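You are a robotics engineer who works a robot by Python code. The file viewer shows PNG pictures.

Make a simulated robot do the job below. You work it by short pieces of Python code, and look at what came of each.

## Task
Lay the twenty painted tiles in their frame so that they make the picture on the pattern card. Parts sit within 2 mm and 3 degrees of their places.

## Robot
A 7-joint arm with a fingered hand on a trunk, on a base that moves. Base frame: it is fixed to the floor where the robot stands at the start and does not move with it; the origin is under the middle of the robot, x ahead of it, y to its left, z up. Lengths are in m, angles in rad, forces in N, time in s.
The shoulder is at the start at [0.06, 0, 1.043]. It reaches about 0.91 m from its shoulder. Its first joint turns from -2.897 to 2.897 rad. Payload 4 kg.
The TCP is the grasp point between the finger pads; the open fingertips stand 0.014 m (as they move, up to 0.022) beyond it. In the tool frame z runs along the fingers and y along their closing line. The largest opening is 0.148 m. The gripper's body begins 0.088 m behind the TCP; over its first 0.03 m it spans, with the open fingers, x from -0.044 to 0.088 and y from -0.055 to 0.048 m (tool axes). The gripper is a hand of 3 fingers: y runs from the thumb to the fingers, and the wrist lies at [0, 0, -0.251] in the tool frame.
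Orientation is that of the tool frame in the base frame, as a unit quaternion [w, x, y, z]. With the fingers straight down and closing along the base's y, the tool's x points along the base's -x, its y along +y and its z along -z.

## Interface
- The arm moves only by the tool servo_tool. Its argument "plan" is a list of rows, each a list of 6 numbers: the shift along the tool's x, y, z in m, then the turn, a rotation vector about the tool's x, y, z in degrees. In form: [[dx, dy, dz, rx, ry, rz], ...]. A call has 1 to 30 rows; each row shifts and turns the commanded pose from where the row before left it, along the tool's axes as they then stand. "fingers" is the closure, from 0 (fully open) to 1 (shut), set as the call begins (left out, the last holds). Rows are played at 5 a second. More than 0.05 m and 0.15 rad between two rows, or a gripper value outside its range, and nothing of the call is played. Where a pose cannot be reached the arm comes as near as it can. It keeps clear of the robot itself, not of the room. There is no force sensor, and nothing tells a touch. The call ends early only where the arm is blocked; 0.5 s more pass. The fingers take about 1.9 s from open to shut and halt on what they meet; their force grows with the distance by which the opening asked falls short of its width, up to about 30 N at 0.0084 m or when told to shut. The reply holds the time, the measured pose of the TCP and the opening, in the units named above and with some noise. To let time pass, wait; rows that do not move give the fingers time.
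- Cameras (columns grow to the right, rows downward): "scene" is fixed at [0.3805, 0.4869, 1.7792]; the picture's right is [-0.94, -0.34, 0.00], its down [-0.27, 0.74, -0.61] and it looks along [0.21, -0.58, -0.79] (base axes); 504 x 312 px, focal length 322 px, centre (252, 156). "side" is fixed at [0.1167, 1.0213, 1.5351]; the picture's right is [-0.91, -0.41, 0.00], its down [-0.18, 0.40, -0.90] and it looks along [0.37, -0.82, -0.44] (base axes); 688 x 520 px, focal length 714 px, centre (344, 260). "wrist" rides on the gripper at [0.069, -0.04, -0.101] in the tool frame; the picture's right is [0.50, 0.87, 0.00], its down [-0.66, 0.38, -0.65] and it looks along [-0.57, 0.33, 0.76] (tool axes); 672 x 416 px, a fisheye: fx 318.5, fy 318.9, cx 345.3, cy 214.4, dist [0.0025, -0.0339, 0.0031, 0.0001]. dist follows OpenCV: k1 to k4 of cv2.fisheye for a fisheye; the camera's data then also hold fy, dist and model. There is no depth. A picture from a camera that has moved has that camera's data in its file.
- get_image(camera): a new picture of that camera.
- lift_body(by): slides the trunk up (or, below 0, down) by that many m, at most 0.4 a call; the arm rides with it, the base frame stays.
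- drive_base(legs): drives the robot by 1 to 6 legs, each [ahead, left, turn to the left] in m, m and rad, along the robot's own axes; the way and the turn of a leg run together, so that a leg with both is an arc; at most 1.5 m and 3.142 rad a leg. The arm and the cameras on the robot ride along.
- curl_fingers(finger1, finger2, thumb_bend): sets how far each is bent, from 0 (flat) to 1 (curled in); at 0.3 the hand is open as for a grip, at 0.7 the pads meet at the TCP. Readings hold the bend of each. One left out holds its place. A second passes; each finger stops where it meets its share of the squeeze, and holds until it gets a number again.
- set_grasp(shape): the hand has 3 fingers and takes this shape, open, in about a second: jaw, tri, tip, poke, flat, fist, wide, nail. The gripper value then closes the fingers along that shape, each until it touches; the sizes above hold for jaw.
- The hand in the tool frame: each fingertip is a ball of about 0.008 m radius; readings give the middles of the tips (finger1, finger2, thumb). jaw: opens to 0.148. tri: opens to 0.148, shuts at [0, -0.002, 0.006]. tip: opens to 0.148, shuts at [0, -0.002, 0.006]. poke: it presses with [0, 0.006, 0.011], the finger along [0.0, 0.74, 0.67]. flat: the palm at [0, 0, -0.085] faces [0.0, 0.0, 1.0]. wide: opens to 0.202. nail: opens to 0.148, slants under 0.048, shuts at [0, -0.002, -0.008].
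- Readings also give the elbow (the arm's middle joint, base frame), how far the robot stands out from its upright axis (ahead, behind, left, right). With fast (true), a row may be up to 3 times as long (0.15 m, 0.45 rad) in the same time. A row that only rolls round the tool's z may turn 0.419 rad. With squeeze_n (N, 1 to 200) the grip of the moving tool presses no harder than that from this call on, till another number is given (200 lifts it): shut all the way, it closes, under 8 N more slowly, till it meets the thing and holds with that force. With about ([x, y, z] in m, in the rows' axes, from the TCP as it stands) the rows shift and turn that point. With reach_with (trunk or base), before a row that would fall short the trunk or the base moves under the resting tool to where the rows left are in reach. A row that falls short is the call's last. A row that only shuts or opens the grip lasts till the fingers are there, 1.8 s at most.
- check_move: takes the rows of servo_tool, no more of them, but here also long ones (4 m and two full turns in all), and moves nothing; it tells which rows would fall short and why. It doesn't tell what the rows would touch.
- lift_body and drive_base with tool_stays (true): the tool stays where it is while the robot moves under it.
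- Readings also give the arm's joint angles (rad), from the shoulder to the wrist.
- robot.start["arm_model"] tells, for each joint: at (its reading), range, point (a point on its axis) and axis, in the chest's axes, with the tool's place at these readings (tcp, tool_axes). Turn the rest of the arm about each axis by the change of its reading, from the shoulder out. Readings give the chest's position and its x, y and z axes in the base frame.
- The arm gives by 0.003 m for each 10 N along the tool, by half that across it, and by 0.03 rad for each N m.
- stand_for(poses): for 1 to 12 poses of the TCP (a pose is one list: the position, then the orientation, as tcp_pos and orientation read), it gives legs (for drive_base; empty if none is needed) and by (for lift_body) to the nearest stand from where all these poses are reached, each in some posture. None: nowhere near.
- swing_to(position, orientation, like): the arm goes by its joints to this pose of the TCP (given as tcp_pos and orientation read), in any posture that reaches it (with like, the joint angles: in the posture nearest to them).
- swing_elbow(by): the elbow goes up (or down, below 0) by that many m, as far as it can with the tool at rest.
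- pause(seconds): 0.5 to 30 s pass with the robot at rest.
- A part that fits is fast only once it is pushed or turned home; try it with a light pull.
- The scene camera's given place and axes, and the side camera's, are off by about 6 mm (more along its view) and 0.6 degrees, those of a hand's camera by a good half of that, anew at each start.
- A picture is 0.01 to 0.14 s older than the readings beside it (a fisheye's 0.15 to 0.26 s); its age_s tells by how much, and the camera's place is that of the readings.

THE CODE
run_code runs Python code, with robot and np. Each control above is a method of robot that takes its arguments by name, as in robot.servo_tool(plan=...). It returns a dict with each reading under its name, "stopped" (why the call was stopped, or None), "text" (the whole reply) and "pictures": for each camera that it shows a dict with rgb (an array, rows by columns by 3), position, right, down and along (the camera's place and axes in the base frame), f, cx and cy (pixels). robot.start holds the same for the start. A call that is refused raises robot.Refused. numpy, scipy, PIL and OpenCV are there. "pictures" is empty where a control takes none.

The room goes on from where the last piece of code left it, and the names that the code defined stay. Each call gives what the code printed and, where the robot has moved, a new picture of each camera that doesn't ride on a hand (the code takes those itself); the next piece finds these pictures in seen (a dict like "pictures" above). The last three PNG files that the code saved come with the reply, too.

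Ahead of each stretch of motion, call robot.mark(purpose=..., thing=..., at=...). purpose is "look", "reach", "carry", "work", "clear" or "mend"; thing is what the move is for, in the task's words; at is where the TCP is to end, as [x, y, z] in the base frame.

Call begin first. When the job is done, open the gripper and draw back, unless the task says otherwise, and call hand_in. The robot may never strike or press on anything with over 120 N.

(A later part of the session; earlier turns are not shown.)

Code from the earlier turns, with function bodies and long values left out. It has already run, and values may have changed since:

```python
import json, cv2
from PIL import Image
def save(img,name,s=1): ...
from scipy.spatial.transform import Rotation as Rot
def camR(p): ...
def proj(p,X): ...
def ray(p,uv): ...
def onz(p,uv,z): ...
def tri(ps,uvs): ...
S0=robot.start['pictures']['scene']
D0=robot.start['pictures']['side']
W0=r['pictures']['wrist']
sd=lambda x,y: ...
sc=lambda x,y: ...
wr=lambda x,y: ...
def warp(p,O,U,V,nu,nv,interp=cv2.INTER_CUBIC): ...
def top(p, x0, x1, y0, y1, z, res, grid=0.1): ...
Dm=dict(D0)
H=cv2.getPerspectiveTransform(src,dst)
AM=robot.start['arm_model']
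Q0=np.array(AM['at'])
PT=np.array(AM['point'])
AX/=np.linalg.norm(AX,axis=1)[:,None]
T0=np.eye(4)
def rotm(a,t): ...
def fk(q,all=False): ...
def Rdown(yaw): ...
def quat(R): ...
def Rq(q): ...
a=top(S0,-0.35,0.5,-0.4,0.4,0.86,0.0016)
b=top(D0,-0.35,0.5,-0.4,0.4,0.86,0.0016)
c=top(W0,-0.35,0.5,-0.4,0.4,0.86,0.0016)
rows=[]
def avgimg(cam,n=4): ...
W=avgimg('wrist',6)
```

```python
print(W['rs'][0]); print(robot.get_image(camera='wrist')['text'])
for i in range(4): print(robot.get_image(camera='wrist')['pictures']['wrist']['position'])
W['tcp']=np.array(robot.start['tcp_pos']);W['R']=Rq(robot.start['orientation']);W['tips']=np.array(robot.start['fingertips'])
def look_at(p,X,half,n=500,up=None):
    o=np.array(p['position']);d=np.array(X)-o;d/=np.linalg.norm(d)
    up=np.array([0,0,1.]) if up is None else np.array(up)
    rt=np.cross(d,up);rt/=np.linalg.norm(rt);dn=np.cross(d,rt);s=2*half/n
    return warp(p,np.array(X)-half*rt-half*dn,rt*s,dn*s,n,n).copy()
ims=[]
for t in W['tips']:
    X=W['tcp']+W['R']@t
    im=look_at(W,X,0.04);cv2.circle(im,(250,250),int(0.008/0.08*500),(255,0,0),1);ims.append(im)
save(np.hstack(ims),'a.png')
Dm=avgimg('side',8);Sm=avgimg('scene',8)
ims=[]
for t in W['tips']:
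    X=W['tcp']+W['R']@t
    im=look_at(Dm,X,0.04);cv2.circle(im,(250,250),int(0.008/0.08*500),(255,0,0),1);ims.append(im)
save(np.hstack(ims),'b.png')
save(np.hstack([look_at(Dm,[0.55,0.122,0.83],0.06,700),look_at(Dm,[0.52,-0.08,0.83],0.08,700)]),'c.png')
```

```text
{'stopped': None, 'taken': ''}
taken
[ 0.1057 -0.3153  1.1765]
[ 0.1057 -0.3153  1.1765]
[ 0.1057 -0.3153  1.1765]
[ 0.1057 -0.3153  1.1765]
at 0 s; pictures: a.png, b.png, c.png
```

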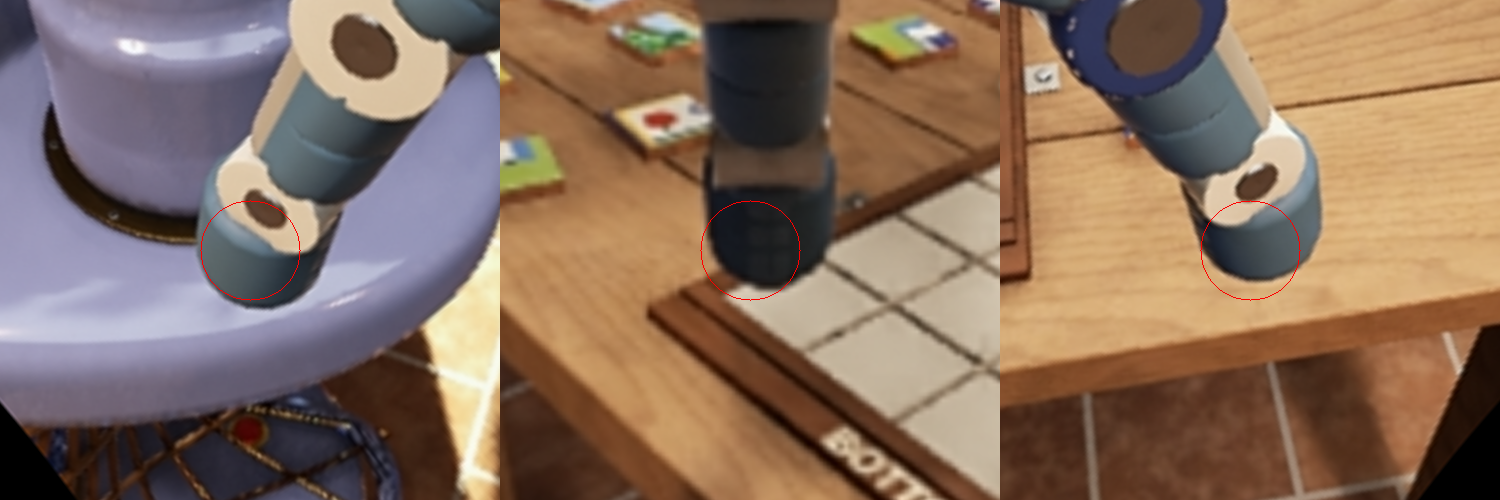

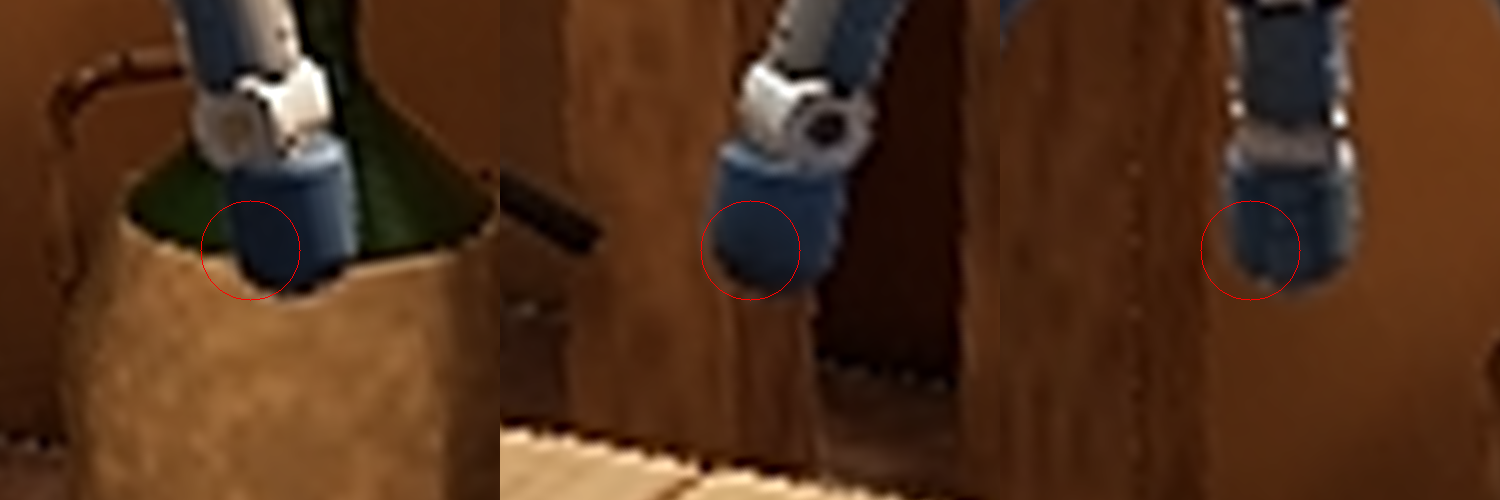

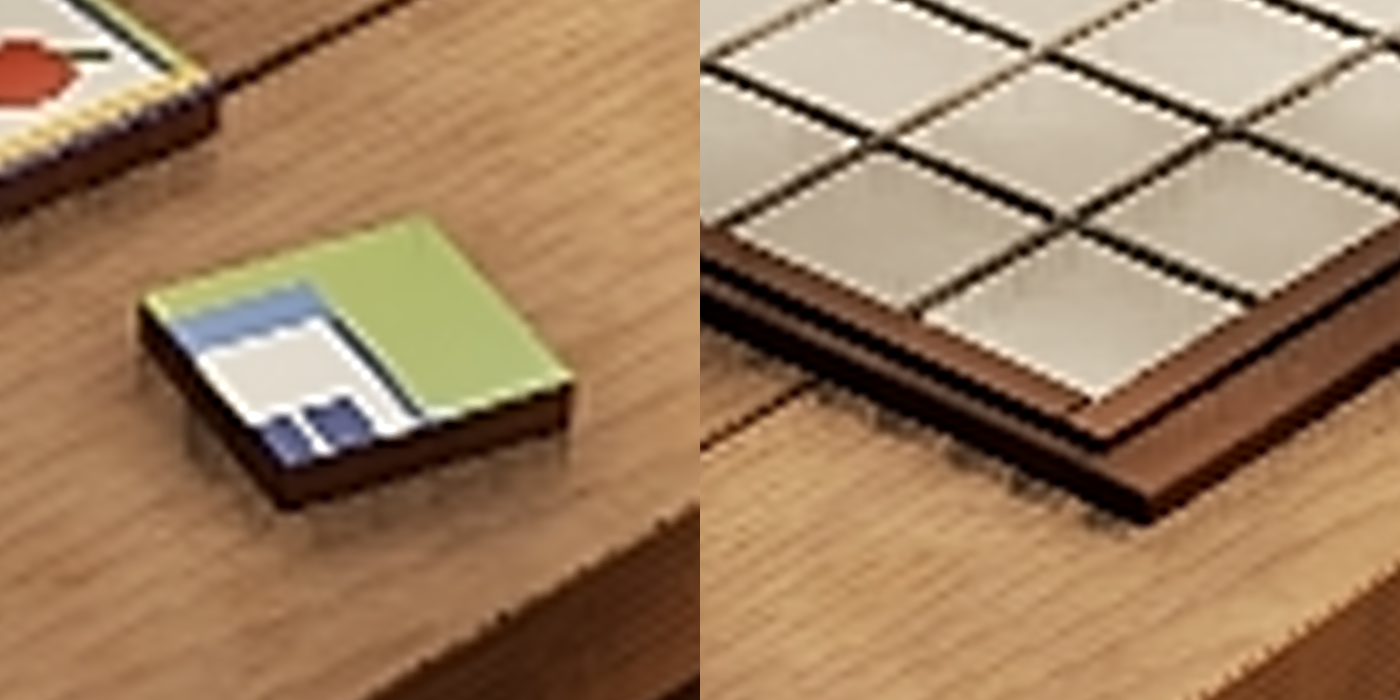

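```python
import time
# refine card rectification (cells 200 px)
src=cv2.perspectiveTransform(np.float32([[[44,48],[1046,46],[1053,853],[52,855]]]),np.linalg.inv(H))[0]
H2=cv2.getPerspectiveTransform(src,np.float32([[0,0],[1000,0],[1000,800],[0,800]]))
CARD=cv2.warpPerspective(Dm['rgb'],H2,(1000,800),flags=cv2.INTER_CUBIC)
init={(0,0):(0.89,0.19),(0,1):(0.75,-0.69),(0,2):(0.795,0.235),(0,3):(1.07,0.12),(1,0):(0.755,0.148),(1,1):(0.98,0.158),(1,2):(0.528,-0.507),(1,3):(0.937,-0.055),(1,4):(0.662,-0.662),
(2,0):(0.838,0.128),(2,1):(0.555,0.12),(2,2):(0.608,-0.56),(2,3):(0.837,-0.006),(2,4):(0.637,0.228),(3,0):(0.555,-0.638),(3,1):(0.437,-0.465),(3,2):(0.76,0.062),(3,3):(0.96,0.04),(3,4):(0.648,0.07)}
NAME={(0,0):'tree top',(0,1):'two birds',(0,2):'bird and roof top',(0,3):'smoke',(0,4):'sun',(1,0):'tree crown',(1,1):'left roof',(1,2):'middle roof',(1,3):'right roof',(1,4):'rooster tail',(2,0):'tree trunk',(2,1):'left wall',(2,2):'door',(2,3):'right wall',(2,4):'rooster',(3,0):'grapes',(3,1):'ASA',(3,2):'DO F',(3,3):'ORN',(3,4):'apple'}
def patch(p,x,y,z,yaw,half,n):
    # yaw: direction of the picture's "up" in the base frame
    u=np.array([np.cos(yaw),np.sin(yaw),0]);rt=np.array([np.sin(yaw),-np.cos(yaw),0]);s=2*half/n
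    return warp(p,np.array([x,y,z])+half*u-half*rt,rt*s,-u*s,n,n)
def cell(k,n): return cv2.resize(CARD[k[0]*200:k[0]*200+200,k[1]*200:k[1]*200+200],(n,n),interpolation=cv2.INTER_AREA)
TILE={};ims=[]
for k,(x,y) in init.items():
    t=cv2.GaussianBlur(cell(k,56),(0,0),1.5);best=(-9,)
    for yd in range(-180,180,2):
        im=patch(Sm,x,y,0.83,np.radians(yd),0.036,72)
        m=cv2.matchTemplate(im,t[2:-2,2:-2],cv2.TM_CCOEFF_NORMED);_,v,_,l=cv2.minMaxLoc(m)
        if v>best[0]:best=(v,yd,l)
    v,yd,l=best;yaw=np.radians(yd);du=(l[0]-10)*.001;dv=(l[1]-10)*.001
    xx=x+du*np.sin(yaw)-dv*np.cos(yaw);yy=y-du*np.cos(yaw)-dv*np.sin(yaw)
    TILE[k]=np.array([xx,yy,yaw]);print(k,NAME[k],round(v,2),round(xx,3),round(yy,3),yd)
TILE[(0,4)]=np.array([0.718,-0.562,-0.35])
save(np.hstack([np.vstack([np.hstack([patch(Sm,*TILE[(i,j)][:2],0.83,TILE[(i,j)][2],0.033,150) for j in range(5)]) for i in range(4)]),cv2.resize(CARD,(750,600))]),'a.png')
# platform outline
im=np.array(Image.fromarray(Dm['rgb']).resize((688*3,520*3),Image.LANCZOS))
for z,c in [(0.88,(0,255,0)),(0.84,(255,255,0)),(0.80,(255,0,0)),(0.76,(0,255,255))]:
    t=np.linspace(0,2*np.pi,200);X=np.stack([0.06+0.165*np.cos(t),0.165*np.sin(t),z+0*t],1)
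    cv2.polylines(im,[(proj(Dm,X)*3).astype(np.int32)],True,c,1)
save(im[900:,1450:],'b.png',1.5)
```

```text
(0, 0) tree top 0.91 0.891 0.194 70
(0, 1) two birds 0.87 0.749 -0.684 64
(0, 2) bird and roof top 0.88 0.795 0.237 168
(0, 3) smoke 0.9 1.074 0.125 78
(1, 0) tree crown 0.9 0.76 0.148 -112
(1, 1) left roof 0.94 0.983 0.156 -100
(1, 2) middle roof 0.97 0.529 -0.51 -2
(1, 3) right roof 0.89 0.938 -0.056 -22
(1, 4) rooster tail 0.9 0.662 -0.663 -118
(2, 0) tree trunk 0.83 0.84 0.128 66
(2, 1) left wall 0.94 0.558 0.12 142
(2, 2) door 0.95 0.609 -0.559 -112
(2, 3) right wall 0.93 0.837 -0.007 -118
(2, 4) rooster 0.91 0.642 0.228 64
(3, 0) grapes 0.83 0.557 -0.639 -114
(3, 1) ASA 0.78 0.437 -0.464 -116
(3, 2) DO F 0.79 0.764 0.062 -116
(3, 3) ORN 0.81 0.964 0.039 -174
(3, 4) apple 0.83 0.65 0.072 -118
at 0 s; pictures: a.png, b.png
```

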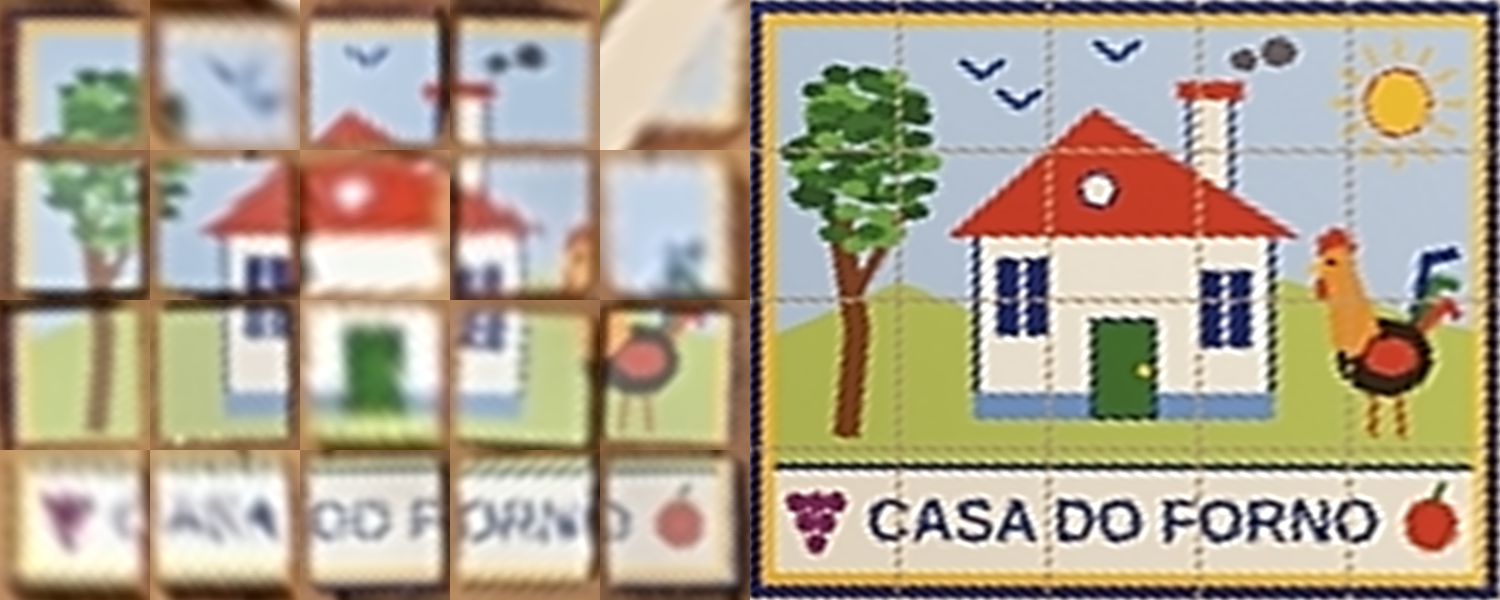

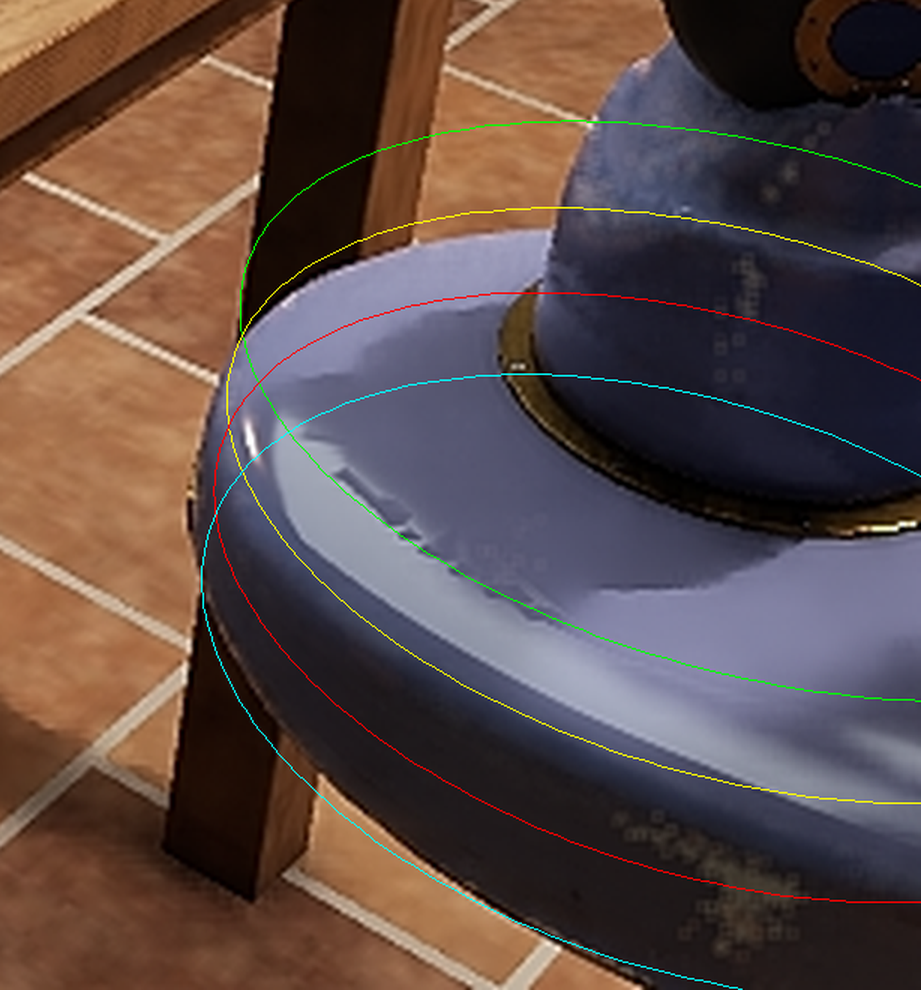

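```python
TH=np.radians(-20.0)
EA=np.array([np.cos(TH),np.sin(TH)]);EB=np.array([-np.sin(TH),np.cos(TH)])
ab2w=lambda a,b:a*EA+b*EB
w2ab=lambda p:np.array([np.dot(p[:2],EA),np.dot(p[:2],EB)])
LAST=robot.start;LOG=[]
def note(r,tag=''):
    global LAST
    LAST=r;LOG.append((tag,{k:v for k,v in r.items() if k not in('pictures','text')}))
    return r
def brief(r):
    print('t',r['time_s'],'tcp',r['tcp_pos'],'q',r['orientation'],'w',r['width'],'stop',r['stopped'],'\n  j',r['joint angles'],'chest',r['chest position'],'base',r['robot x, y, heading'])
def leg_to(xy,h):
    x,y,h0=LAST['robot x, y, heading'];d=np.array(xy)-[x,y];c,s=np.cos(h0),np.sin(h0)
    d=np.array([c*d[0]+s*d[1],-s*d[0]+c*d[1]]);w=h-h0
    if abs(w)>1e-4:
        V=np.array([[np.sin(w),-(1-np.cos(w))],[1-np.cos(w),np.sin(w)]])/w;d=np.linalg.solve(V,d)
    return [float(d[0]),float(d[1]),float(w)]
WPICS=[]
def wpic(tag,n=3):
    p=avgimg('wrist',n);p['tcp']=np.array(LAST['tcp_pos']);p['R']=Rq(LAST['orientation']);p['tips']=np.array(LAST['fingertips']);p['tag']=tag;p['q']=LAST['joint angles'];del p['rs']
    WPICS.append(p);return p
wpic('start')
robot.mark(purpose='reach',thing='ASA tile',at=[0.437,-0.464,0.85])
r=note(robot.lift_body(by=0.11,tool_stays=True));print(r['text'])
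l=leg_to(ab2w(0.15,0.13),TH);print(l)
r=note(robot.drive_base(legs=[l]));print(r['text'])
p=wpic('stand1');save(p['rgb'],'a.png',1.5)
```

```text
time_s: 2.2
tcp_pos: [0.1727, -0.2745, 1.0744]
orientation: [0.0, 0.0, 1.0, 0.001]
width: 0.148
shape: jaw
bend: [0.3, 0.3, 0.3]
fingertips: [[0.0709, 0.0405, 0.0068], [-0.0713, 0.0414, 0.0061], [-0.0008, -0.0818, 0.0061]]
joint angles: [-0.374, -0.438, -1.312, 2.271, -0.494, 1.047, -2.222]
elbow: [-0.051, -0.083, 1.4571]
trunk travel left (down, up): [-0.588, 0.002]
robot x, y, heading: [0.0024, -0.003, -0.005]
stands out: [0.261, 0.285, 0.324, 0.366]
chest position: [-0.0006, -0.0001, 1.1511]
chest axes: [[1.0, 0.0, 0.0001], [0.0, 1.0, 0.0], [-0.0001, 0.0, 1.0]]
[0.16797645924785407, 0.10545303286032745, -0.3440658503988659]
time_s: 4.0
tcp_pos: [0.2513, -0.2425, 1.074]
orientation: [0.0, 0.174, 0.985, 0.0]
width: 0.148
shape: jaw
bend: [0.3, 0.3, 0.3]
fingertips: [[0.0709, 0.0405, 0.0068], [-0.0713, 0.0414, 0.0061], [-0.0008, -0.0818, 0.0061]]
joint angles: [-0.372, -0.44, -1.309, 2.271, -0.494, 1.049, -2.22]
elbow: [0.1041, 0.0188, 1.4602]
trunk travel left (down, up): [-0.586, 0.004]
robot x, y, heading: [0.1839, 0.0757, -0.35]
stands out: [0.261, 0.311, 0.324, 0.366]
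chest position: [0.1833, 0.0746, 1.1514]
chest axes: [[0.9398, -0.3416, 0.0004], [0.3416, 0.9398, 0.0003], [-0.0005, -0.0001, 1.0]]
at 4 s; pictures: scene, side, a.png
```

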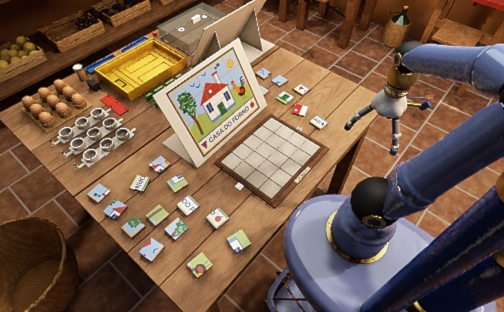

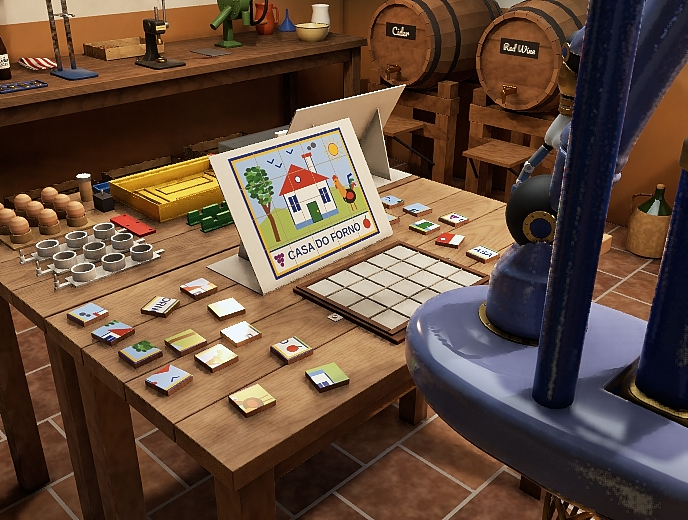

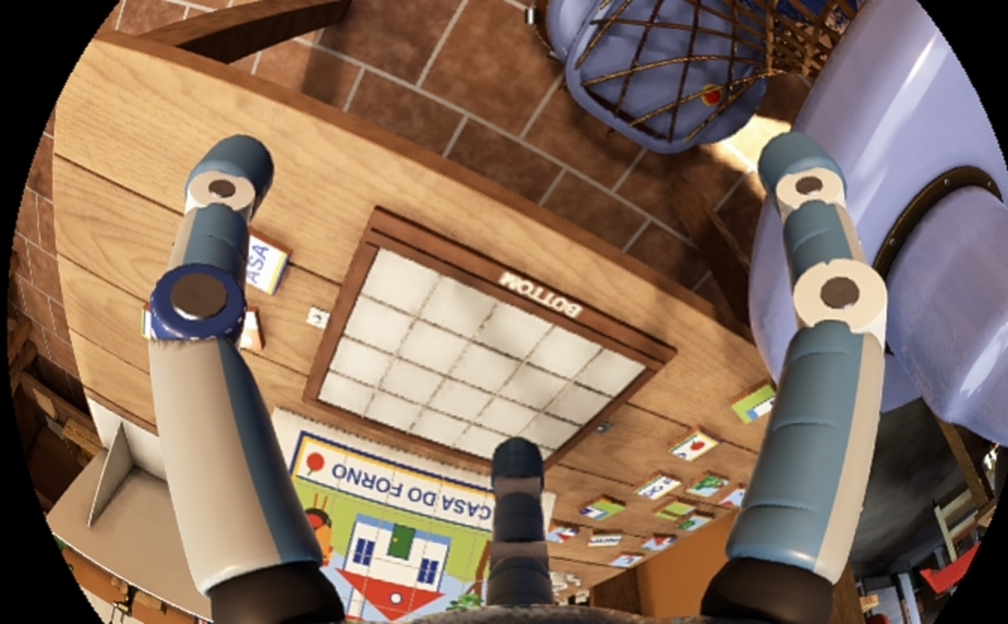

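```python
for p in WPICS:
    print(p['R'].T@(p['position']-p['tcp']), (camR(p)@p['R']).round(4).tolist())
wrap=lambda a:(a+np.pi)%(2*np.pi)-np.pi
def yaw_of(R): return np.arctan2(R[1,1],R[0,1])-np.pi/2
def chestT(r=None):
    r=r or LAST;T=np.eye(4);T[:3,:3]=np.array(r['chest axes']).T;T[:3,3]=r['chest position'];return T
# canonical j7
T=fk([0,0.5,0,1.2,0,np.pi-1.7,0]);print(T,np.degrees(yaw_of(T[:3,:3])))
T=fk([0.2,0.5,0,1.2,0,np.pi-1.7,0.3]);print(T[:3,3],np.degrees(yaw_of(T[:3,:3])))
CMD={'p':np.array(LAST['tcp_pos']),'R':Rdown(yaw_of(Rq(LAST['orientation'])))}
def rows_from(poses,p0=None,R0=None):
    p=CMD['p'] if p0 is None else p0;R=CMD['R'] if R0 is None else R0;rows=[]
    for q,S in poses:
        rows.append([float(v) for v in np.r_[R.T@(q-p),np.degrees(Rot.from_matrix(R.T@S).as_rotvec())]]);p,R=q,S
    return rows
print(robot.check_move(plan=rows_from([(np.array([0.437,-0.464,0.85]),Rdown(TH-0.1))])))
```

```text
[ 0.0666 -0.0412 -0.1008] [[0.5005, 0.8657, 0.0032], [-0.6554, 0.3813, -0.6519], [-0.5656, 0.3241, 0.7583]]
[ 0.0682 -0.0405 -0.1019] [[0.4999, 0.8661, -0.0009], [-0.6551, 0.3774, -0.6545], [-0.5666, 0.3278, 0.756]]
[[-0.0001  1.     -0.0003  0.5789]
 [ 1.      0.0001  0.      0.0001]
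 [ 0.     -0.0003 -1.      0.0218]
 [ 0.      0.      0.      1.    ]] -89.99343950369219
[ 0.5686 -0.103   0.0218] -118.64133029355631
{'stopped': None, 'text': 'every row is in reach\nfingertips at the last pose, as now bent (base frame): [[0.392, -0.396, 0.845], [0.52, -0.457, 0.845], [0.402, -0.537, 0.845]]', 'every row is in reach': '', 'fingertips at the last pose, as now bent (base frame)': [[0.392, -0.396, 0.845], [0.52, -0.457, 0.845], [0.402, -0.537, 0.845]], 'pictures': {}}
at 4 s; pictures: scene, side
```

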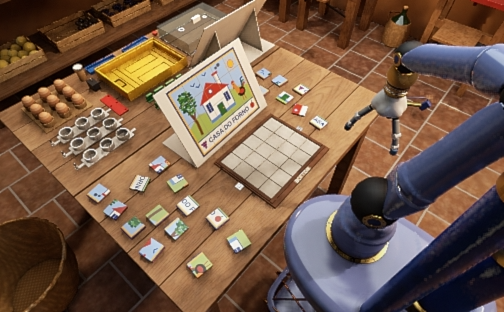

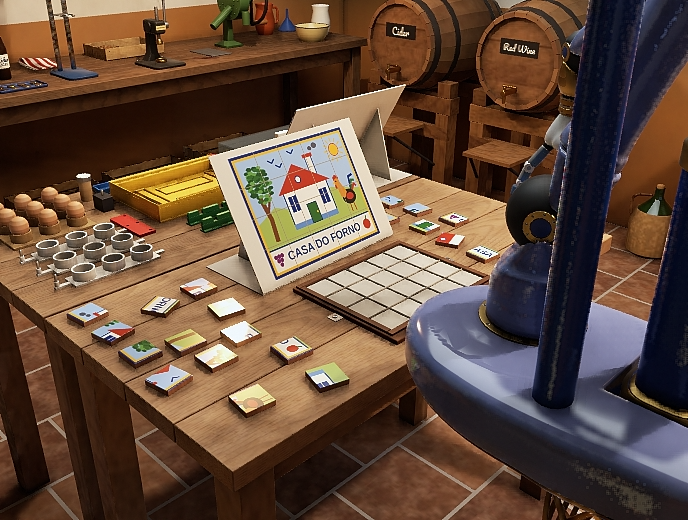

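```python
import random, itertools
TILE[(0,4)][2]=np.radians(-110)
FRM={'c':np.array([0.565,-0.243]),'th':TH,'pitch':0.06,'z':0.828}
def cellxy(k):
    th=FRM['th'];ea=np.array([np.cos(th),np.sin(th)]);eb=np.array([-np.sin(th),np.cos(th)])
    return FRM['c']+FRM['pitch']*((1.5-k[0])*ea+(2-k[1])*eb)
SH={1:ab2w(0.207,0.134),2:ab2w(0.39,0.14),3:ab2w(0.34,-0.2)}
def bearing(p,s): d=p[:2]-SH[s];return np.degrees(wrap(np.arctan2(d[1],d[0])-TH))
def sqdist(P,t):
    c,s=np.cos(t[2]),np.sin(t[2]);d=P-t[:2];l=np.abs([c*d[0]+s*d[1],-s*d[0]+c*d[1]])-0.028
    return np.linalg.norm(np.maximum(l,0))
def pickclear(k,psi,others):
    R=Rdown(psi);m=1
    for t in [(0.866,0.5),(-0.866,0.5),(0,-1)]:
        P=TILE[k][:2]+(R@np.array([t[0]*0.050,t[1]*0.050-0.002,0]))[:2]
        for o in others: m=min(m,sqdist(P,TILE[o])-0.0105)
    return m
PC={(k,g,o):pickclear(k,TH+np.radians(g)+TILE[k][2]-TH,[o]) for k in TILE for g in (0,-90,-180,-270) for o in TILE if o!=k}
SIDE={0:(0,-1),-90:(-1,0),-180:(0,1),-270:(1,0)}
def opts(k,s,placed):
    out=[];dl=np.degrees(wrap(TILE[k][2]-TH))
    for g in SIDE:
        dc=0
        for g2,d in SIDE.items():
            if g2==g: continue
            n=(k[0]+d[0],k[1]+d[1])
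            if n in placed: dc=max(dc,1)
            elif not(0<=n[0]<4 and 0<=n[1]<5): dc=max(dc,0.2)
        cl=min([PC[(k,g,o)] for o in TILE if o!=k and o not in placed]+[1])
        cc=0 if cl>0.006 else (0.006-cl)*60000
        for pl in ([g,g+360] if g==-270 else [g]):
            if abs(-90-pl+bearing(cellxy(k),s))>150: continue
            for pk in (g+dl-360,g+dl,g+dl+360):
                if abs(-90-pk+bearing(TILE[k],s))>150: continue
                out.append((pk,pl,dc*400+cc+abs(pk-pl),dc,cl))
    return out
def evalseq(seq,psi0=0,placed=()):
    placed=set(placed);st=[(0,psi0,[])]
    for k,s in seq:
        ns=[]
        for pk,pl,c,dc,cl in opts(k,s,placed):
            b=min(st,key=lambda x:x[0]+max(abs(x[1]-pk)-50,0))
            ns.append((b[0]+max(abs(b[1]-pk)-50,0)+c,pl,b[2]+[(k,s,round(pk),pl,dc,round(cl,3))]))
        if not ns: return (1e9,0,[])
        st=ns;placed.add(k)
    return min(st,key=lambda x:x[0])
G={1:[(2,1),(2,4),(3,4),(1,0),(3,2),(0,2),(2,0),(2,3)],2:[(0,0),(1,1),(3,3),(1,3),(0,3)],3:[(1,2),(3,0),(2,2),(1,4),(0,4),(0,1)]}
mk=lambda G:[((3,1),1)]+[(k,s) for s in (1,2,3) for k in G[s]]
random.seed(0);cur=evalseq(mk(G));bestG=(cur[0],cur,{s:list(v) for s,v in G.items()});t0=time.time()
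for it in range(2500):
    G2={s:list(v) for s,v in G.items()};s=random.choice([1,1,2,3]);x=G2[s].pop(random.randrange(len(G2[s])));G2[s].insert(random.randrange(len(G2[s])+1),x)
    e=evalseq(mk(G2))
    if e[0]<cur[0]-60*(1-it/2500)*np.log(random.random()): G,cur=G2,e
    if cur[0]<bestG[0]: bestG=(cur[0],cur,{s:list(v) for s,v in G.items()})
    if time.time()-t0>40: break
print(it,bestG[0])
for x in bestG[1][2]: print(x,NAME[x[0]])
PLAN=bestG[1][2]
```

```text
2499 7078.0
((3, 1), 1, -96, 0, 0.2, np.float64(0.042)) ASA
((0, 2), 1, 98, -90, 0, np.float64(0.01)) bird and roof top
((3, 2), 1, -96, 0, 0.2, np.float64(0.01)) DO F
((1, 0), 1, -92, 0, 0, np.float64(0.021)) tree crown
((2, 0), 1, -4, -90, 0.2, np.float64(0.021)) tree trunk
((2, 3), 1, -98, 0, 0, np.float64(0.049)) right wall
((2, 4), 1, 84, 0, 0.2, np.float64(0.051)) rooster
((2, 1), 1, -18, -180, 1, np.float64(0.019)) left wall
((3, 4), 1, -188, -90, 0.2, np.float64(0.18)) apple
((1, 1), 2, -80, 0, 1, np.float64(0.009)) left roof
((0, 0), 2, 0, -90, 1, np.float64(0.09)) tree top
((3, 3), 2, -64, -270, 1, np.float64(0.033)) ORN
((1, 3), 2, -182, -180, 1, np.float64(0.129)) right roof
((0, 3), 2, -172, -270, 1, np.float64(0.701)) smoke
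((2, 2), 3, -182, -90, 1, np.float64(0.015)) door
((0, 4), 3, -90, 0, 0.2, np.float64(0.028)) sun
((0, 1), 3, -6, -90, 1, np.float64(0.012)) two birds
((1, 4), 3, -98, 0, 1, np.float64(0.015)) rooster tail
((1, 2), 3, 18, 0, 1, np.float64(0.032)) middle roof
((3, 0), 3, -4, 90, 1, 1) grapes
at 4 s; pictures: none, as the robot has not moved
```

```python
from scipy.interpolate import PchipInterpolator
CMD['psi']=yaw_of(CMD['R']);CMD['tilt']=np.zeros(3)
def pose_R(psi,tilt): return Rot.from_rotvec(tilt).as_matrix()@Rdown(psi)
def sample_path(f,vmax=0.045,wmax=0.14,ease=True,nmin=1):
    # f(s)->(p,psi,tilt), s in 0..1; returns evenly paced poses with soft ends
    ss=np.linspace(0,1,401);P=[f(s) for s in ss]
    c=[0]
    for a,b in zip(P[:-1],P[1:]):
        c.append(c[-1]+max(np.linalg.norm(b[0]-a[0])/vmax,np.hypot(b[1]-a[1],np.linalg.norm(b[2]-a[2]))/wmax,1e-9))
    c=np.array(c);L=c[-1]
    n=max(nmin,int(np.ceil(L+(1.0 if ease and L>0.7 else 0))))
    w=np.ones(n)
    if ease and n>=3: w[0]=0.6;w[-1]=0.4
    while L/w.sum()>1.0: n+=1;w=np.ones(n);w[0]=0.6;w[-1]=0.4
    u=np.cumsum(w)/w.sum()*L
    return [f(float(np.interp(x,c,ss))) for x in u]
def play(poses,check=True,tag='',**kw):
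    rows=rows_from([(p,pose_R(a,t)) for p,a,t in poses])
    if check:
        c=robot.check_move(plan=rows[:30])
        if not c['text'].startswith('every row'): raise RuntimeError(c['text'])
    i=0
    while i<len(rows):
        r=note(robot.servo_tool(plan=rows[i:i+30],**kw),tag);j=min(i+30,len(rows))-1
        CMD.update(p=np.array(poses[j][0]),psi=poses[j][1],tilt=np.array(poses[j][2]),R=pose_R(poses[j][1],poses[j][2]));i+=30
        if r['stopped']: print('STOPPED',r['text']);break
    return r
def line(p,psi=None,tilt=None):
    p0,a0,t0=CMD['p'].copy(),CMD['psi'],CMD['tilt'].copy();p=np.array(p,float)
    a=a0 if psi is None else psi;t=t0 if tilt is None else np.array(tilt)
    return lambda s:(p0+(p-p0)*s,a0+(a-a0)*s,t0+(t-t0)*s)
def err():
    e=np.array(LAST['tcp_pos'])-CMD['p'];w=Rot.from_matrix(Rq(LAST['orientation'])@CMD['R'].T).as_rotvec()
    print('  meas-cmd mm',(e*1000).round(1),'deg',np.degrees(w).round(2),'chest z',LAST['chest position'][2],'j',LAST['joint angles'])
k=(3,1)
robot.mark(purpose='reach',thing='ASA tile',at=[0.437,-0.464,0.845])
r=play(sample_path(line([0.37,-0.36,0.96],np.radians(-62))),fingers=0.38);print(r['text']);err()
p=wpic('mid');save(p['rgb'],'a.png',1.5)
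r=play(sample_path(line([0.437,-0.464,0.885],np.radians(-116))));print(r['text']);err()
p=wpic('hover');save(p['rgb'],'b.png',2)
```

```text
time_s: 5.8
tcp_pos: [0.3721, -0.3605, 0.9607]
orientation: [-0.001, 0.513, 0.858, 0.001]
width: 0.0929
shape: jaw
bend: [0.45, 0.45, 0.45]
fingertips: [[0.0466, 0.0274, 0.0064], [-0.046, 0.026, 0.0065], [0.0002, -0.0552, 0.006]]
joint angles: [-1.534, -0.693, -2.239, 1.918, -0.703, 0.887, -1.18]
elbow: [0.1805, -0.1706, 1.3959]
joints allow a turn about the tool's z of: [4.363, -2.094]
trunk travel left (down, up): [-0.586, 0.004]
robot x, y, heading: [0.1835, 0.0757, -0.349]
stands out: [0.405, 0.311, 0.324, 0.411]
chest position: [0.1837, 0.0747, 1.1518]
chest axes: [[0.9401, -0.3408, -0.0002], [0.3408, 0.9401, 0.0], [0.0002, -0.0001, 1.0]]
  meas-cmd mm [ 2.1 -0.5  0.7] deg [0.16 0.04 0.25] chest z 1.1518 j [-1.534, -0.693, -2.239, 1.918, -0.703, 0.887, -1.18]
time_s: 8.0
tcp_pos: [0.4368, -0.4635, 0.8866]
orientation: [-0.001, 0.848, 0.53, 0.0]
width: 0.093
shape: jaw
bend: [0.45, 0.45, 0.45]
fingertips: [[0.0466, 0.0274, 0.0064], [-0.0463, 0.0273, 0.0053], [0.0002, -0.0552, 0.006]]
joint angles: [-1.787, -1.117, -2.279, 1.384, -0.901, 1.058, -0.22]
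elbow: [0.2229, -0.259, 1.2769]
joints allow a turn about the tool's z of: [3.316, -2.967]
trunk travel left (down, up): [-0.586, 0.004]
robot x, y, heading: [0.1835, 0.0757, -0.349]
stands out: [0.477, 0.311, 0.324, 0.496]
chest position: [0.1835, 0.0748, 1.1514]
chest axes: [[0.9401, -0.3408, 0.0], [0.3408, 0.9401, 0.0], [0.0, 0.0, 1.0]]
  meas-cmd mm [-0.2  0.5  1.6] deg [0.1  0.06 0.01] chest z 1.1514 j [-1.787, -1.117, -2.279, 1.384, -0.901, 1.058, -0.22]
at 8 s; pictures: scene, side, a.png, b.png
```

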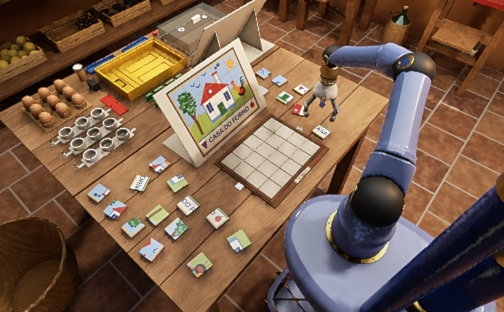

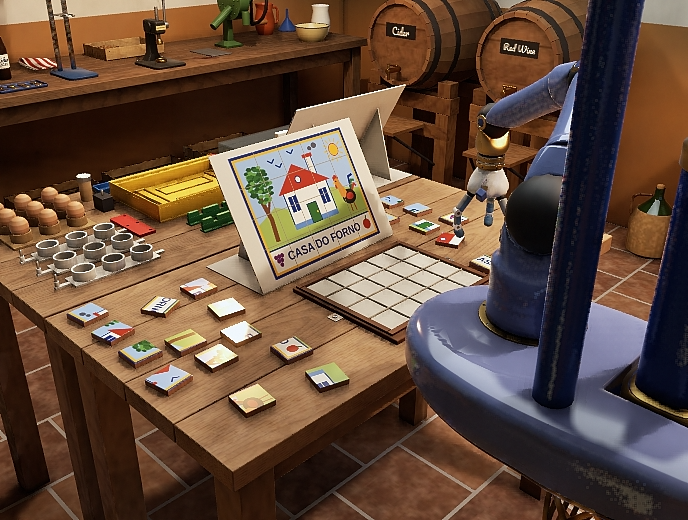

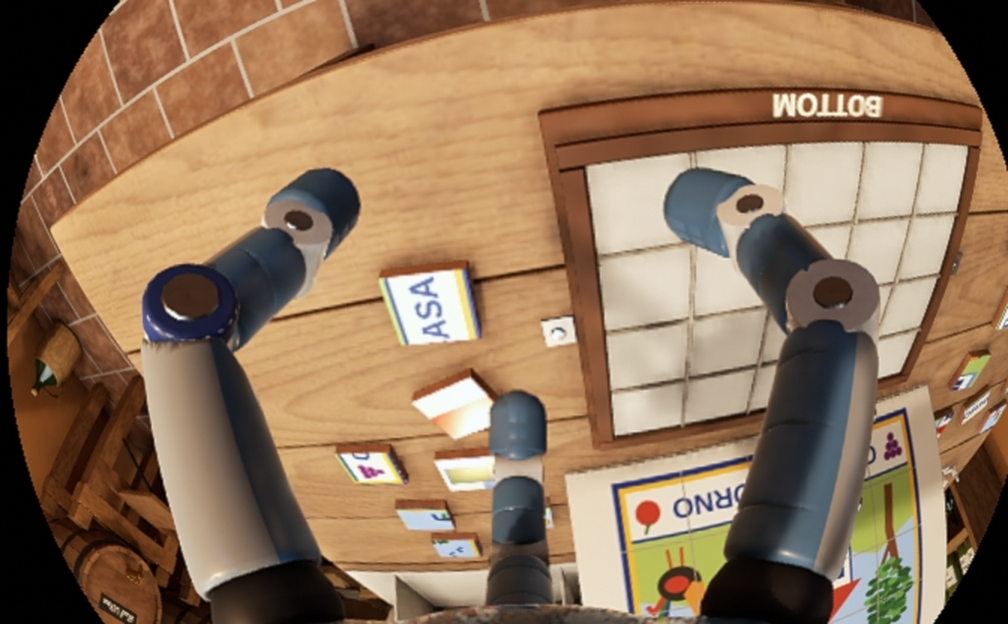

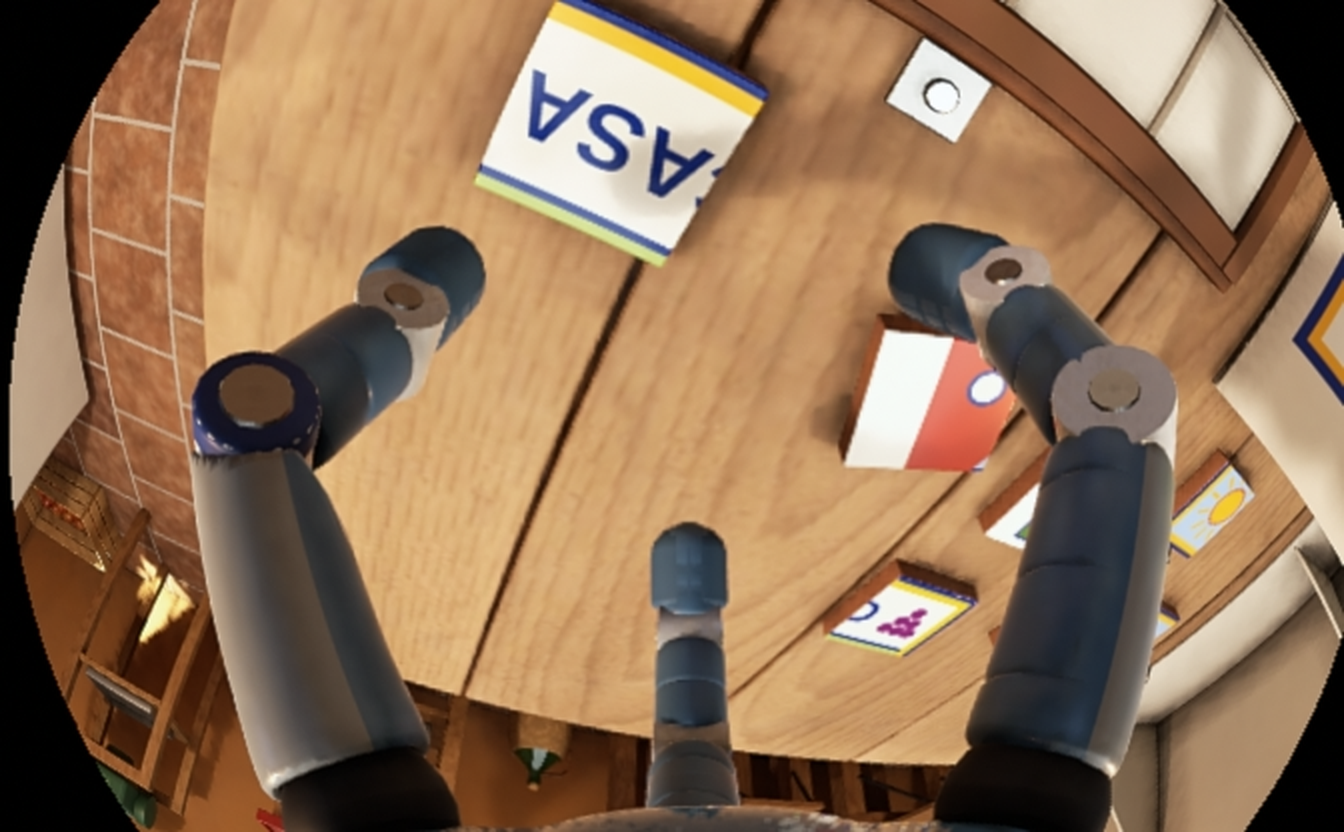

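```python
def ftop(p,z,res=0.0005,ha=0.17,hb=0.28,c=None,off=(0,-0.05)):
    th=FRM['th'];ea=np.array([np.cos(th),np.sin(th),0]);eb=np.array([-np.sin(th),np.cos(th),0])
    c=np.r_[FRM['c'] if c is None else c,z]+off[0]*ea+off[1]*eb
    return warp(p,c+ha*ea+hb*eb,-eb*res,-ea*res,int(2*hb/res),int(2*ha/res)).copy()
save(np.vstack([ftop(WPICS[1],0.828,0.0005),ftop(WPICS[2],0.828,0.0005)]),'a.png')
save(WPICS[2]['rgb'][40:330,340:672],'b.png',4)
save(WPICS[3]['rgb'][0:160,220:672],'c.png',3.3)
```

```text
at 8 s; pictures: a.png, b.png, c.png
```

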